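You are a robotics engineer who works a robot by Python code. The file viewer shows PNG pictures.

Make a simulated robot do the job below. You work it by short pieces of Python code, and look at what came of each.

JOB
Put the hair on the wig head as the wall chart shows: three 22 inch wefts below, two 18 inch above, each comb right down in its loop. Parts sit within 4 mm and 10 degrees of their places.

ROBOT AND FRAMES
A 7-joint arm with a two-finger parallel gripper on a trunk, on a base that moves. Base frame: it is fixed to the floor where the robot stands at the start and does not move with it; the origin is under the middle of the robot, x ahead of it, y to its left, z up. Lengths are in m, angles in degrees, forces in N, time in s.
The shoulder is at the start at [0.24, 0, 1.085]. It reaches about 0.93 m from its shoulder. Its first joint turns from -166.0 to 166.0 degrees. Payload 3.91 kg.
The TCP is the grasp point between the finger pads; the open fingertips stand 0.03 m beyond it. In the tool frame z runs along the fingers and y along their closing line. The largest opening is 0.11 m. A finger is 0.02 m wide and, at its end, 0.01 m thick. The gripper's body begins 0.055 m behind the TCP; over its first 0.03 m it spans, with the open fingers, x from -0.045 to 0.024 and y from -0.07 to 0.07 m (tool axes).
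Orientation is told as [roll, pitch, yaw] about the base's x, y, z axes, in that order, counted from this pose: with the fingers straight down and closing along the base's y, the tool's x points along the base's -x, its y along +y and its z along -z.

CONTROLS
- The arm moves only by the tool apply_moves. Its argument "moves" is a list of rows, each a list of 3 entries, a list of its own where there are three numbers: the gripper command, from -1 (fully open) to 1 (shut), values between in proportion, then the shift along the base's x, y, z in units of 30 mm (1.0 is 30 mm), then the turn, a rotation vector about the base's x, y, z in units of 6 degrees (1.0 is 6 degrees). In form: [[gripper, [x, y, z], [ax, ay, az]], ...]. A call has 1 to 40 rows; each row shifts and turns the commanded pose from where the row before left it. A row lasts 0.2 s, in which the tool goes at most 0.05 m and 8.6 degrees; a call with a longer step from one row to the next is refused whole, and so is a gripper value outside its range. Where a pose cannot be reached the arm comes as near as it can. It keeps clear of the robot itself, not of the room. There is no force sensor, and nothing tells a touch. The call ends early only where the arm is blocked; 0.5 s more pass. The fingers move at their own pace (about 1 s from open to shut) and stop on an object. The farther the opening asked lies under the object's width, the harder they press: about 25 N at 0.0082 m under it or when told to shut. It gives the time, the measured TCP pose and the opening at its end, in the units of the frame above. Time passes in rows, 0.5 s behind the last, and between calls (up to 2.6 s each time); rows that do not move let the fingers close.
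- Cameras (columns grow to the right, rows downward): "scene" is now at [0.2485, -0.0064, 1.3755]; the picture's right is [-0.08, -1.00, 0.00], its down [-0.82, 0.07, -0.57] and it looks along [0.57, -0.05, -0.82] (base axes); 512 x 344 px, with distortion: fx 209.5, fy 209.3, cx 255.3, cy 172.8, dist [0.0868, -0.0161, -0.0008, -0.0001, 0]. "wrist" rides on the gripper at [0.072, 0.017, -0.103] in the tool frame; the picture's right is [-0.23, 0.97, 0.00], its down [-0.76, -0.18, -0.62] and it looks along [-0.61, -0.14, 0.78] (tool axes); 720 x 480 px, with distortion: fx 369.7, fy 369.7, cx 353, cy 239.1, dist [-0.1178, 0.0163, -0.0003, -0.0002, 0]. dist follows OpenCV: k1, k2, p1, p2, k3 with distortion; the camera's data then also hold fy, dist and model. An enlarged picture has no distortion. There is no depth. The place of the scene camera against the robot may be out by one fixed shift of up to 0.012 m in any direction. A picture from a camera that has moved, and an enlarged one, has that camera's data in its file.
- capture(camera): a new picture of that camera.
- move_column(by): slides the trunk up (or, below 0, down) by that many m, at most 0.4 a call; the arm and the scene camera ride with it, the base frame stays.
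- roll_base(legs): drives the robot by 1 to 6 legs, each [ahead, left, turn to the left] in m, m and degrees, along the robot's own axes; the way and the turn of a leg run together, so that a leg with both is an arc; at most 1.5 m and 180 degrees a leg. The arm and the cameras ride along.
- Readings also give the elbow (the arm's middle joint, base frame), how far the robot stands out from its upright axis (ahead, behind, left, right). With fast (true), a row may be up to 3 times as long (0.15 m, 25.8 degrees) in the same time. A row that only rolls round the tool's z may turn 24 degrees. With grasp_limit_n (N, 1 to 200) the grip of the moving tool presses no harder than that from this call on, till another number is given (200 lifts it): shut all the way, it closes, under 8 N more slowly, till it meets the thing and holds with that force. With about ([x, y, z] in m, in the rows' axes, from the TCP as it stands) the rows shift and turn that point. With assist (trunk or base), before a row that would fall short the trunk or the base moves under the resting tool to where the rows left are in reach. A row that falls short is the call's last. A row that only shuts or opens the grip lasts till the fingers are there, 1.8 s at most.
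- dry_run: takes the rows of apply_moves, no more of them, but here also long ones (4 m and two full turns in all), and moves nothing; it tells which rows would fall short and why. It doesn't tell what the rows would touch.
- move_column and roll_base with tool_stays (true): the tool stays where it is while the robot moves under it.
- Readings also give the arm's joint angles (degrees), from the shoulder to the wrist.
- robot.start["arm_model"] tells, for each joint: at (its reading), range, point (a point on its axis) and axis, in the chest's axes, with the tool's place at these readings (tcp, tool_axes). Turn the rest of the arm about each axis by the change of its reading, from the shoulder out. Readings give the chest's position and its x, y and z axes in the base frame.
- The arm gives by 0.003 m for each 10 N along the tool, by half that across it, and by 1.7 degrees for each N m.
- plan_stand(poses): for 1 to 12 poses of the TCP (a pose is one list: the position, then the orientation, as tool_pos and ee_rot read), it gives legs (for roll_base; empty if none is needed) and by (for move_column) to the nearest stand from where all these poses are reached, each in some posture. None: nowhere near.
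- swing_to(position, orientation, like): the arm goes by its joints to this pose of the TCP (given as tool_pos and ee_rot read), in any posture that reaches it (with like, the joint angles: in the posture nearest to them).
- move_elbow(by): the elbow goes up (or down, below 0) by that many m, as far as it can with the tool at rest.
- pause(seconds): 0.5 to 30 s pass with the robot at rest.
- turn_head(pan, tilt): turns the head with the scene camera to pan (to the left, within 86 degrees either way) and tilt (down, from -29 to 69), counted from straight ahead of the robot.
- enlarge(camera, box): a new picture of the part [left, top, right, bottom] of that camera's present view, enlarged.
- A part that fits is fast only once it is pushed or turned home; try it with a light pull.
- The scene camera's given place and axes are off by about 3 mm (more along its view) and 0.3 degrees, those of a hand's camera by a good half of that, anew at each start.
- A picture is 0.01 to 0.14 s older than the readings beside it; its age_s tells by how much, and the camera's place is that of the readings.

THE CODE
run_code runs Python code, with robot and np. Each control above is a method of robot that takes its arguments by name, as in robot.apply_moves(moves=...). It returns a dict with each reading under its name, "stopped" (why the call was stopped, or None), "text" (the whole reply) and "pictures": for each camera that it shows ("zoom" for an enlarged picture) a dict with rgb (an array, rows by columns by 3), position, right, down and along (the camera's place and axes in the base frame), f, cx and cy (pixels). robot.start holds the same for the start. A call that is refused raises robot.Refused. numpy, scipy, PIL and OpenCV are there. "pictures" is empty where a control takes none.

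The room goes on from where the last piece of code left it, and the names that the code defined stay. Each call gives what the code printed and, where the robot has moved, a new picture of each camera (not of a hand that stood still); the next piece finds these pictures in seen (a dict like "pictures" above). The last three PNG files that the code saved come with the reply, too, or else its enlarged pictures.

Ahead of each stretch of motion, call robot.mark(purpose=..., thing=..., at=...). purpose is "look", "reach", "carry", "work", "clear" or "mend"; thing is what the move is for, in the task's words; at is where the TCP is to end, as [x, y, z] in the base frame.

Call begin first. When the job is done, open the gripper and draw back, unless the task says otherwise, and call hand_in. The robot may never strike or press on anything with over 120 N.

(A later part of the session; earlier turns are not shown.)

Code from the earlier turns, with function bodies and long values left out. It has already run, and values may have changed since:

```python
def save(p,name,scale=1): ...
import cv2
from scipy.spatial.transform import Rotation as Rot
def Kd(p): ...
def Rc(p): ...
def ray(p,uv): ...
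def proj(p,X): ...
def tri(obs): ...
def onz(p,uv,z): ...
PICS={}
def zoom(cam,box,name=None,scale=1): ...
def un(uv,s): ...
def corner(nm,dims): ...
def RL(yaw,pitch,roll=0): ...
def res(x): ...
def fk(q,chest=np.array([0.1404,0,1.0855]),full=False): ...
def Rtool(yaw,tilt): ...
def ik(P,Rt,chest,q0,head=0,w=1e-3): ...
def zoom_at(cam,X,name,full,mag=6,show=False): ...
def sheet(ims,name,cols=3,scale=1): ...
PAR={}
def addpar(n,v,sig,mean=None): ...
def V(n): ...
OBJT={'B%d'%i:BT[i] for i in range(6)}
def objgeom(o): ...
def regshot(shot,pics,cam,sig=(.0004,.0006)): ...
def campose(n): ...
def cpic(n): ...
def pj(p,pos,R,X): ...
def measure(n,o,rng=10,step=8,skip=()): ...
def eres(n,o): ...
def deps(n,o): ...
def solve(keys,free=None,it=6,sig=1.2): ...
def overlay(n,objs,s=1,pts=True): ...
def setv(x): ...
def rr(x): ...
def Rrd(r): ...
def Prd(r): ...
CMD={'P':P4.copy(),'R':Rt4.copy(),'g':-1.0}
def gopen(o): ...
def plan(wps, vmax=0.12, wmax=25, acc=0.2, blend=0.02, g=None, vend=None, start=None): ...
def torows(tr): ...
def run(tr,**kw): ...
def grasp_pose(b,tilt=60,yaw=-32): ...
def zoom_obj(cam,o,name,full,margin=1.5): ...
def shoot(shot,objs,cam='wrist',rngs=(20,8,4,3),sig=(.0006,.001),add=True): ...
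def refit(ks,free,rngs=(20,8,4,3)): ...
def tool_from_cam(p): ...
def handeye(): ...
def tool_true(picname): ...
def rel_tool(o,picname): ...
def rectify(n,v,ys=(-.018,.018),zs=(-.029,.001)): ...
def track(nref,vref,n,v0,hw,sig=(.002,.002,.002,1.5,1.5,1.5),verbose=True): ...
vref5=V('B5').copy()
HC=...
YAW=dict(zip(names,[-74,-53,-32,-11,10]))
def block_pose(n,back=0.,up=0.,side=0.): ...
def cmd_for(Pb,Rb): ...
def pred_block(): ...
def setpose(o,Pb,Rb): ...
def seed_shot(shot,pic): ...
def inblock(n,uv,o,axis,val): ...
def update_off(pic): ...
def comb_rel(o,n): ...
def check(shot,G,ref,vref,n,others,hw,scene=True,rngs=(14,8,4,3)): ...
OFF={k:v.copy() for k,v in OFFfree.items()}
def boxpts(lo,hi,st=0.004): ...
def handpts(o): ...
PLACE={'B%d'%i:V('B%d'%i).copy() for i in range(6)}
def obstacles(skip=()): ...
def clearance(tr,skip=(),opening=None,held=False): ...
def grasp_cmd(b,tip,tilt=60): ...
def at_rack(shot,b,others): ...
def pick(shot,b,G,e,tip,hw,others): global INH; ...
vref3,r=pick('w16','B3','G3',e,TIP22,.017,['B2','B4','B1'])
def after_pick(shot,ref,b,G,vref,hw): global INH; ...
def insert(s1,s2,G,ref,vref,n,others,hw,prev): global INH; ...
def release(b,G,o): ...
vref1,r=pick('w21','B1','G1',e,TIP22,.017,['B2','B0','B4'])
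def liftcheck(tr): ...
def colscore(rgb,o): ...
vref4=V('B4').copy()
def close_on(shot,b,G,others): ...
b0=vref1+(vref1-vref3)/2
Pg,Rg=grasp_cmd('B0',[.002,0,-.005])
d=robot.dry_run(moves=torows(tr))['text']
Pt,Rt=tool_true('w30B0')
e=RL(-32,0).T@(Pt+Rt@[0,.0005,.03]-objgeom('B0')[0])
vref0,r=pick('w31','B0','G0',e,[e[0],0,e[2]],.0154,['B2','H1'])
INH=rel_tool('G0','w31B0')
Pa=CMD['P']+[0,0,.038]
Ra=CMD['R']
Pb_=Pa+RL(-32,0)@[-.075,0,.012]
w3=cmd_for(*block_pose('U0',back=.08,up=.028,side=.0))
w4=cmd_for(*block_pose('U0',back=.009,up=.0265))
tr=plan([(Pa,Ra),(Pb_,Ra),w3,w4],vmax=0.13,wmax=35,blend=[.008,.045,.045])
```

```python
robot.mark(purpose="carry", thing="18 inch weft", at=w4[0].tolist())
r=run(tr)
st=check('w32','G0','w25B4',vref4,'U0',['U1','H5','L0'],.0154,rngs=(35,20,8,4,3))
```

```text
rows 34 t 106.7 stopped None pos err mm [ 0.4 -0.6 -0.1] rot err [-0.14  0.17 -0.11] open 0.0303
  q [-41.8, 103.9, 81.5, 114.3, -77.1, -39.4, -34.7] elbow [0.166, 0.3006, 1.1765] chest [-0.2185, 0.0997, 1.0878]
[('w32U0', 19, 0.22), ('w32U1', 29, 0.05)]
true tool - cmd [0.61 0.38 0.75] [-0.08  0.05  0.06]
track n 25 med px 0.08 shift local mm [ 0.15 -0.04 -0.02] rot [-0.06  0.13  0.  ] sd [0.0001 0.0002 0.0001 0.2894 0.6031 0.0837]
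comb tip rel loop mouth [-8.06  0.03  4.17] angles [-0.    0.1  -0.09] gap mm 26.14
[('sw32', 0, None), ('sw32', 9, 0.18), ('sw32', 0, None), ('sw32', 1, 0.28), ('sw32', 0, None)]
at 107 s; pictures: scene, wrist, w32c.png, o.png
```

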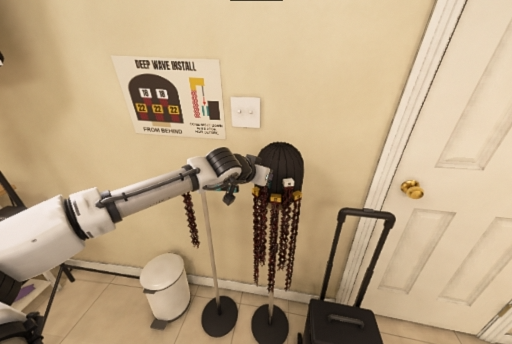

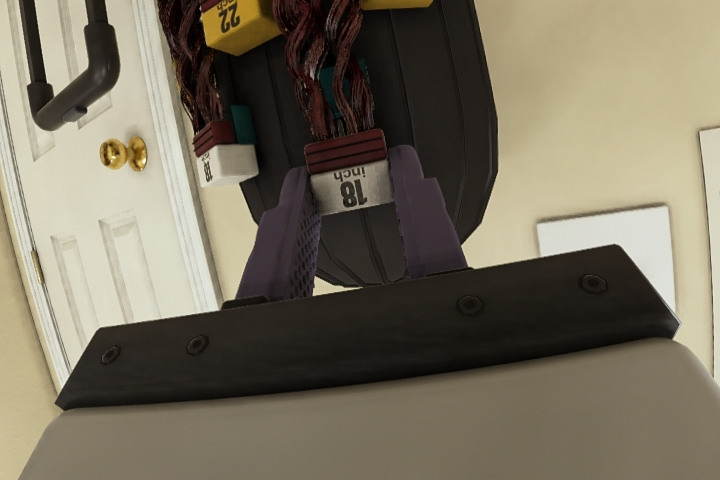

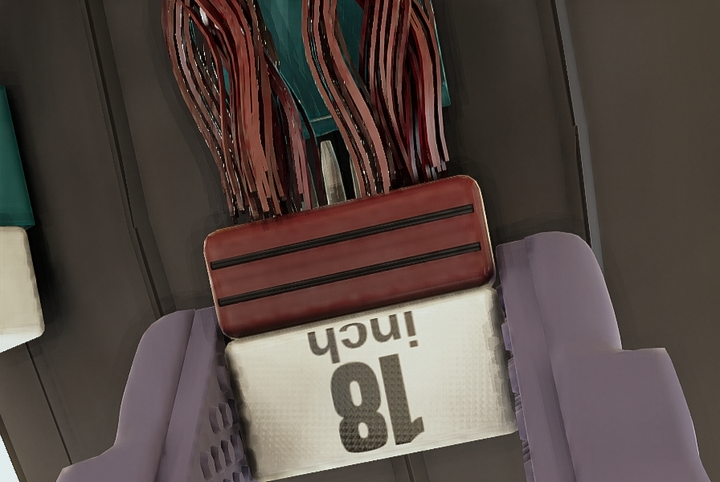

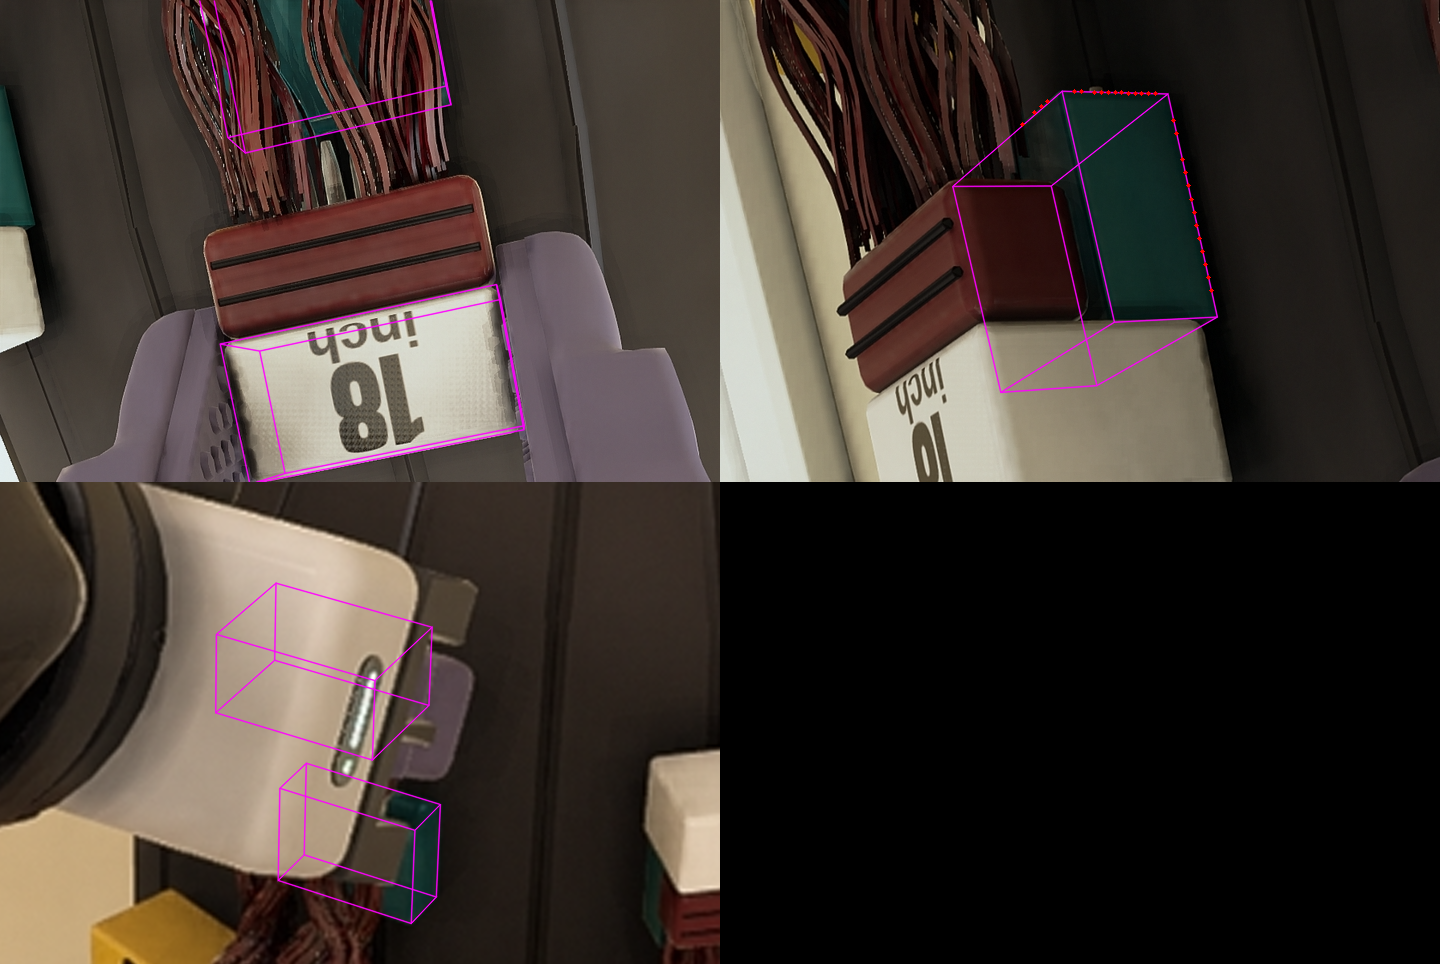

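```python
insert('w33','w34','G0','w25B4',vref4,'U0',['U1','L1','L0'],.0154,'w32')
```

```text
rows 3 t 108.1 stopped None pos err mm [-0.6 -0.6  0.2] rot err [-0.05  0.21  0.06] open 0.0303
  q [-40.4, 103.7, 81.9, 113.2, -76.6, -39.5, -34.8] elbow [0.1686, 0.2963, 1.1767] chest [-0.2186, 0.0997, 1.0878]
[('w33U0', 23, 0.09), ('w33U1', 29, 0.09)]
true tool - cmd [0.07 0.49 1.09] [-0.1   0.06  0.05]
track n 25 med px 0.07 shift local mm [-0.09  0.04 -0.  ] rot [-0.07  0.05  0.01] sd [0.0001 0.0002 0.0001 0.2898 0.6055 0.0839]
comb tip rel loop mouth [-0.52 -0.35  2.89] angles [-0.08  0.03 -0.02] gap mm 24.85
rows 8 t 109.9 stopped None pos err mm [ 0.2 -0.2  1.7] rot err [-0.38  0.05 -0.1 ] open 0.0303
  q [-40.5, 102.3, 84.3, 114.1, -72.8, -37.9, -36.8] elbow [0.1725, 0.3004, 1.1624] chest [-0.2198, 0.1007, 1.0826]
[('w34U0', 11, 0.17), ('w34U1', 32, 0.06), ('w34L1', 5, 0.46)]
true tool - cmd [0.41 1.09 2.61] [-0.16  0.11  0.07]
track n 25 med px 0.07 shift local mm [ 0.05 -0.05 -0.  ] rot [-0.08 -0.01 -0.02] sd [0.0001 0.0002 0.0001 0.2902 0.6054 0.0842]
comb tip rel loop mouth [ -0.21   0.52 -21.43] angles [-0.06 -0.03 -0.09] gap mm 0.52
at 110 s; pictures: scene, wrist, w33c.png, w34c.png, o.png
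```

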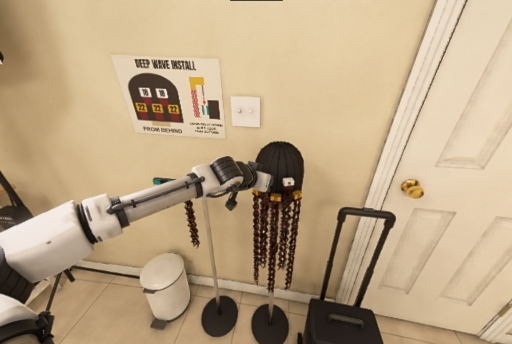

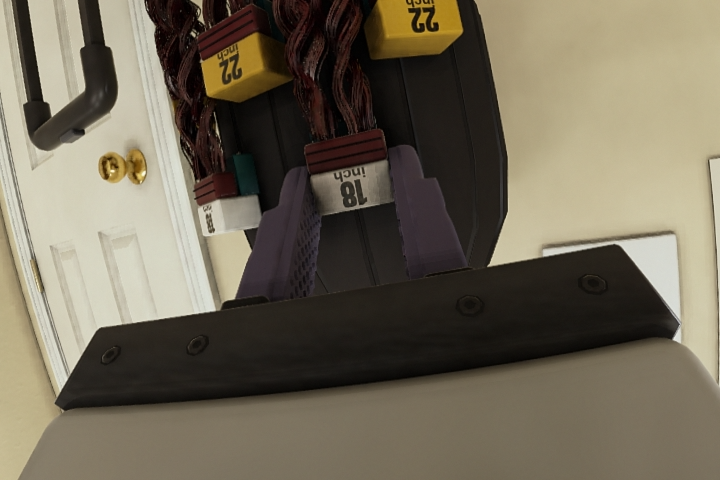

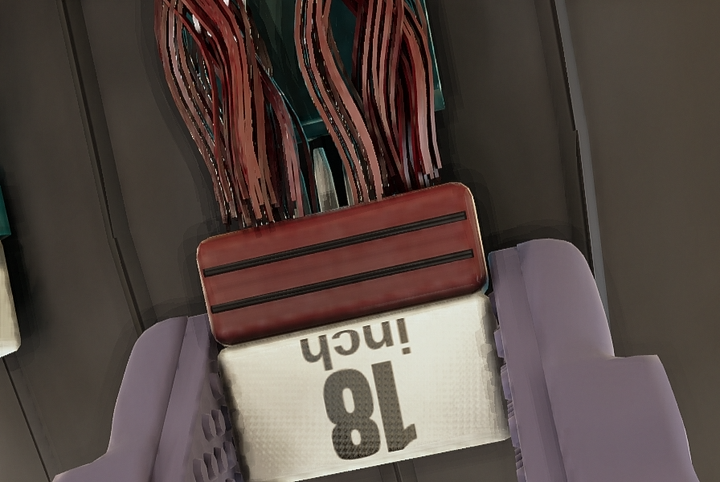

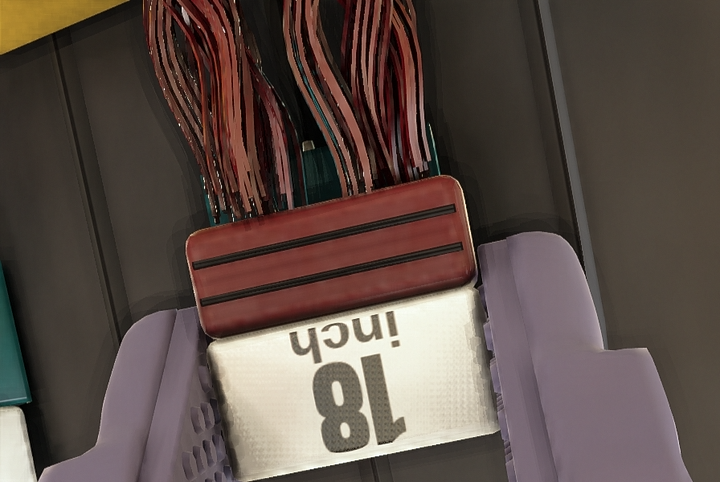

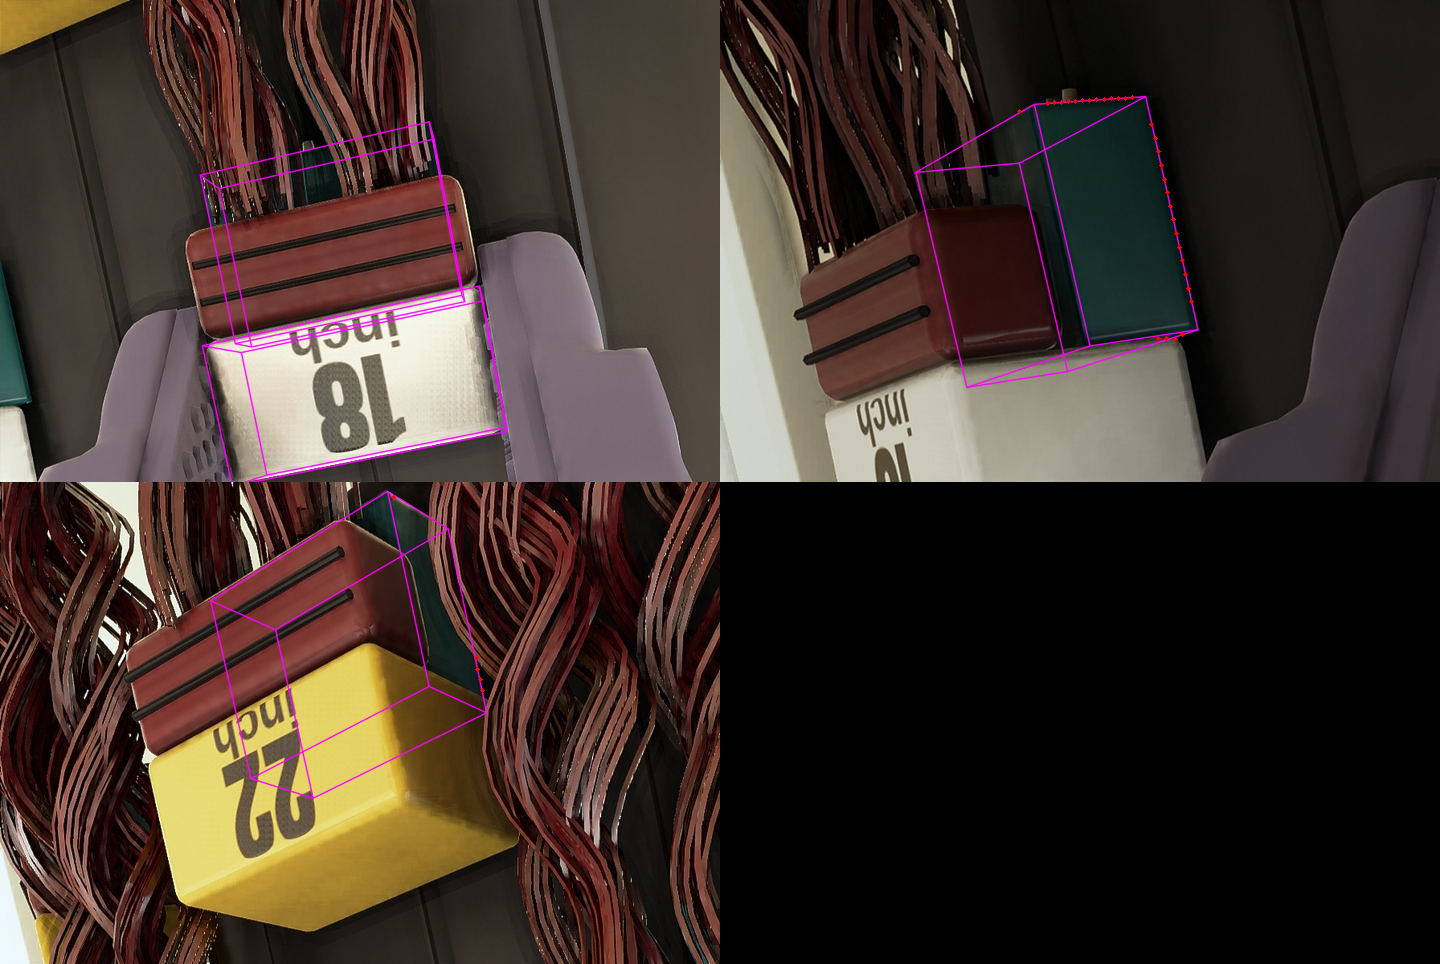

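```python
r=release('B0','G0',.046)
Pe=CMD['P']+RL(-53,0)@[-.15,0,.0];g0=CMD['g']
tr=plan([(Pe,CMD['R'])],vmax=0.12,g=lambda t: g0+(-1-g0)*float(np.clip((t-.35)/.3,0,1)))
clearance(tr[:4]);clearance(tr[4:]);d=robot.dry_run(moves=torows(tr))['text'];print(d,len(tr))
if d.startswith('every'):
    robot.mark(purpose="clear", thing="18 inch weft", at=Pe.tolist())
    r=run(tr)
```

```text
rows 1 t 111.0 stopped None pos err mm [-0.2 -0.4  0.1] rot err [ 0.11 -0.11 -0.03] open 0.0464
  q [-40.4, 102.3, 84.5, 114.2, -72.4, -38.1, -36.8] elbow [0.1725, 0.3004, 1.1624] chest [-0.2198, 0.1007, 1.0825]
clearance mm {'B0': 7.3, 'B0hair': 8.3, 'head': 9.2, 'U0': 9.8, 'B4': 23.0, 'U1': 27.7, 'B4hair': 29.4}
clearance mm {'B0': 48.9, 'B0hair': 50.1, 'U0': 62.4, 'B4': 65.2, 'B4hair': 66.8, 'B3': 69.5, 'B5': 70.4}
every row is in reach 11
rows 11 t 113.6 stopped None pos err mm [ 0.2 -0.4  0.2] rot err [ 0.12 -0.3   0.43] open 0.1103
  q [-66.4, 100.6, 78.7, 135.2, -79.1, -36.2, -30.7] elbow [0.0525, 0.4085, 1.1595] chest [-0.2198, 0.1016, 1.0853]
at 114 s; pictures: scene, wrist
```

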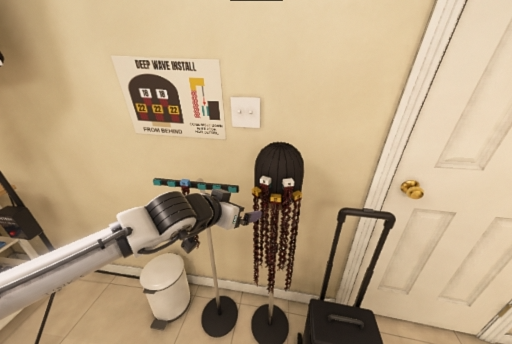

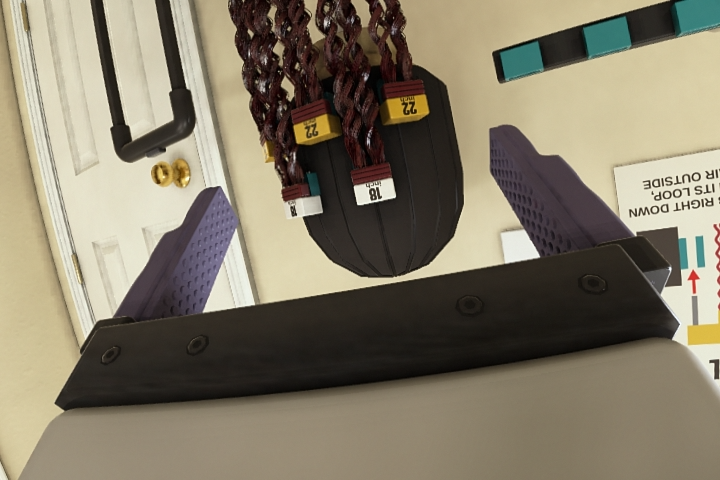

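```python
FIN={'G5':'L0','G3':'L1','G1':'L2','G0':'U0','G4':'U1'}
for G,n in FIN.items(): addpar(G,np.r_[block_pose(n)[0]+[0,0,.0003],YAW[n],0,0],[.004]*3+[4,4,4])
ks=shoot('w35',list(FIN)+['H5','U1'],sig=(.001,.002));seed_shot('w35','w35G0')
refit([('w35H5','H5'),('w35U1','U1')],['shot_w35'],rngs=(25,14,8,4,3))
sf=robot.capture(camera='scene')['pictures']['scene'];zoom_at('scene',V('L1')[:3]+[0,0,.03],'sfin',sf);regshot('sfin',['sfin'],'scene',(.001,.001))
kk=[('sfin',G) for G in FIN]+[('w35'+G,G) for G in FIN if G!='G1']+[('w35H5','H5'),('w35U1','U1')]
for rng in (8,5,3):
    for k in kk: measure(*k,rng=rng if k[0][0]=='w' else min(rng,5))
    solve(kk,free=list(FIN)+['shot_sfin','shot_w35'],it=4)
for G,n in FIN.items():
    Pb,Rb=block_pose(n);print(n,OBJT[G],'offset mm',np.round(Rb.T@(V(G)[:3]-Pb)*1000,1),'angles',np.round(V(G)[3:]-[YAW[n],0,0],1))
p=zoom('wrist',[220,0,480,240]);save(np.rot90(p['rgb'],2).copy(),'f1.png',1.6)
sheet([cv2.resize(PICS['sfin']['rgb'],None,fx=2,fy=2,interpolation=cv2.INTER_CUBIC)[:,150:900],overlay('sfin',list(FIN),2,False)[:,150:900]],'f2.png',2)
p=zoom('scene',[130,130,400,310]);save(p,'f3.png',2)
```

```text
[('w35H5', 60, 0.21), ('w35U1', 27, 0.09)]
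L0 22 offset mm [-0.6 -0.3  0.2] angles [-0.6 -0.6 -0.2]
L1 22 offset mm [-0.8 -0.1  0.2] angles [-0.1 -0.9  0.1]
L2 22 offset mm [ 0.1 -0.4 -0.4] angles [0.3 0.1 0.2]
U0 18 offset mm [-0.3  0.6  0.1] angles [ 0.6 -0.  -0.1]
U1 18 offset mm [-1.   0.3  0.2] angles [ 1.5 -1.3  0.4]
at 114 s; pictures: f1.png, f2.png, f3.png
```

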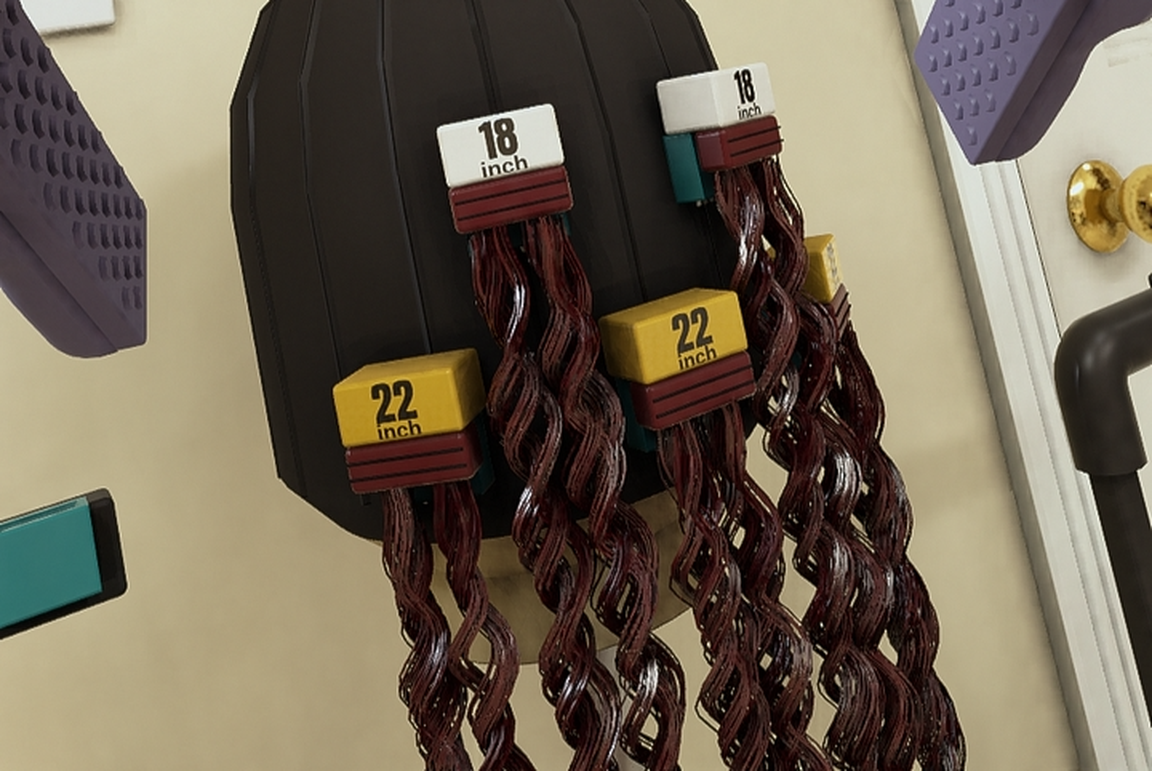

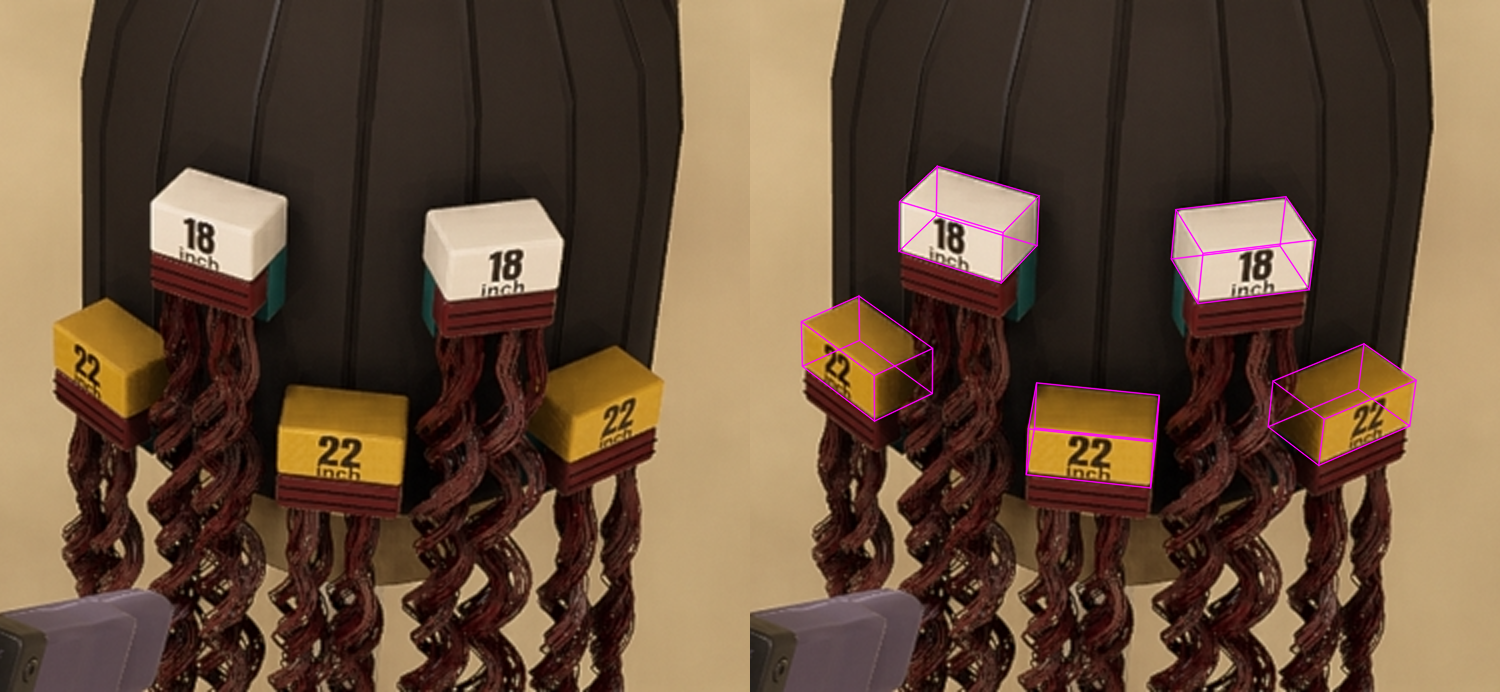

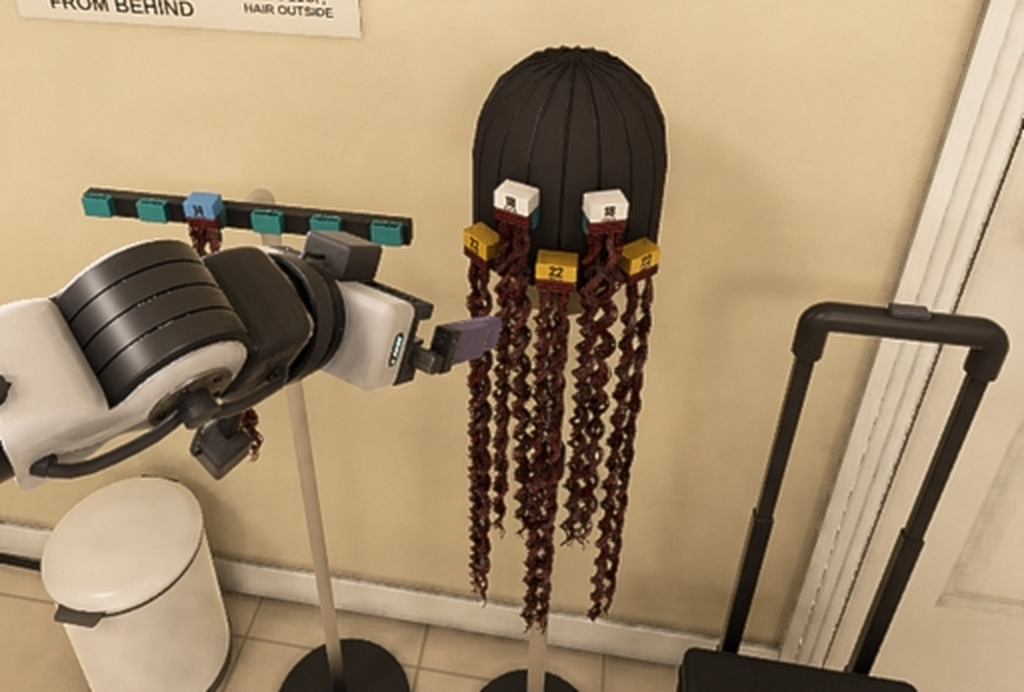

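Request:
hand_in()

```text
Handed in.
```

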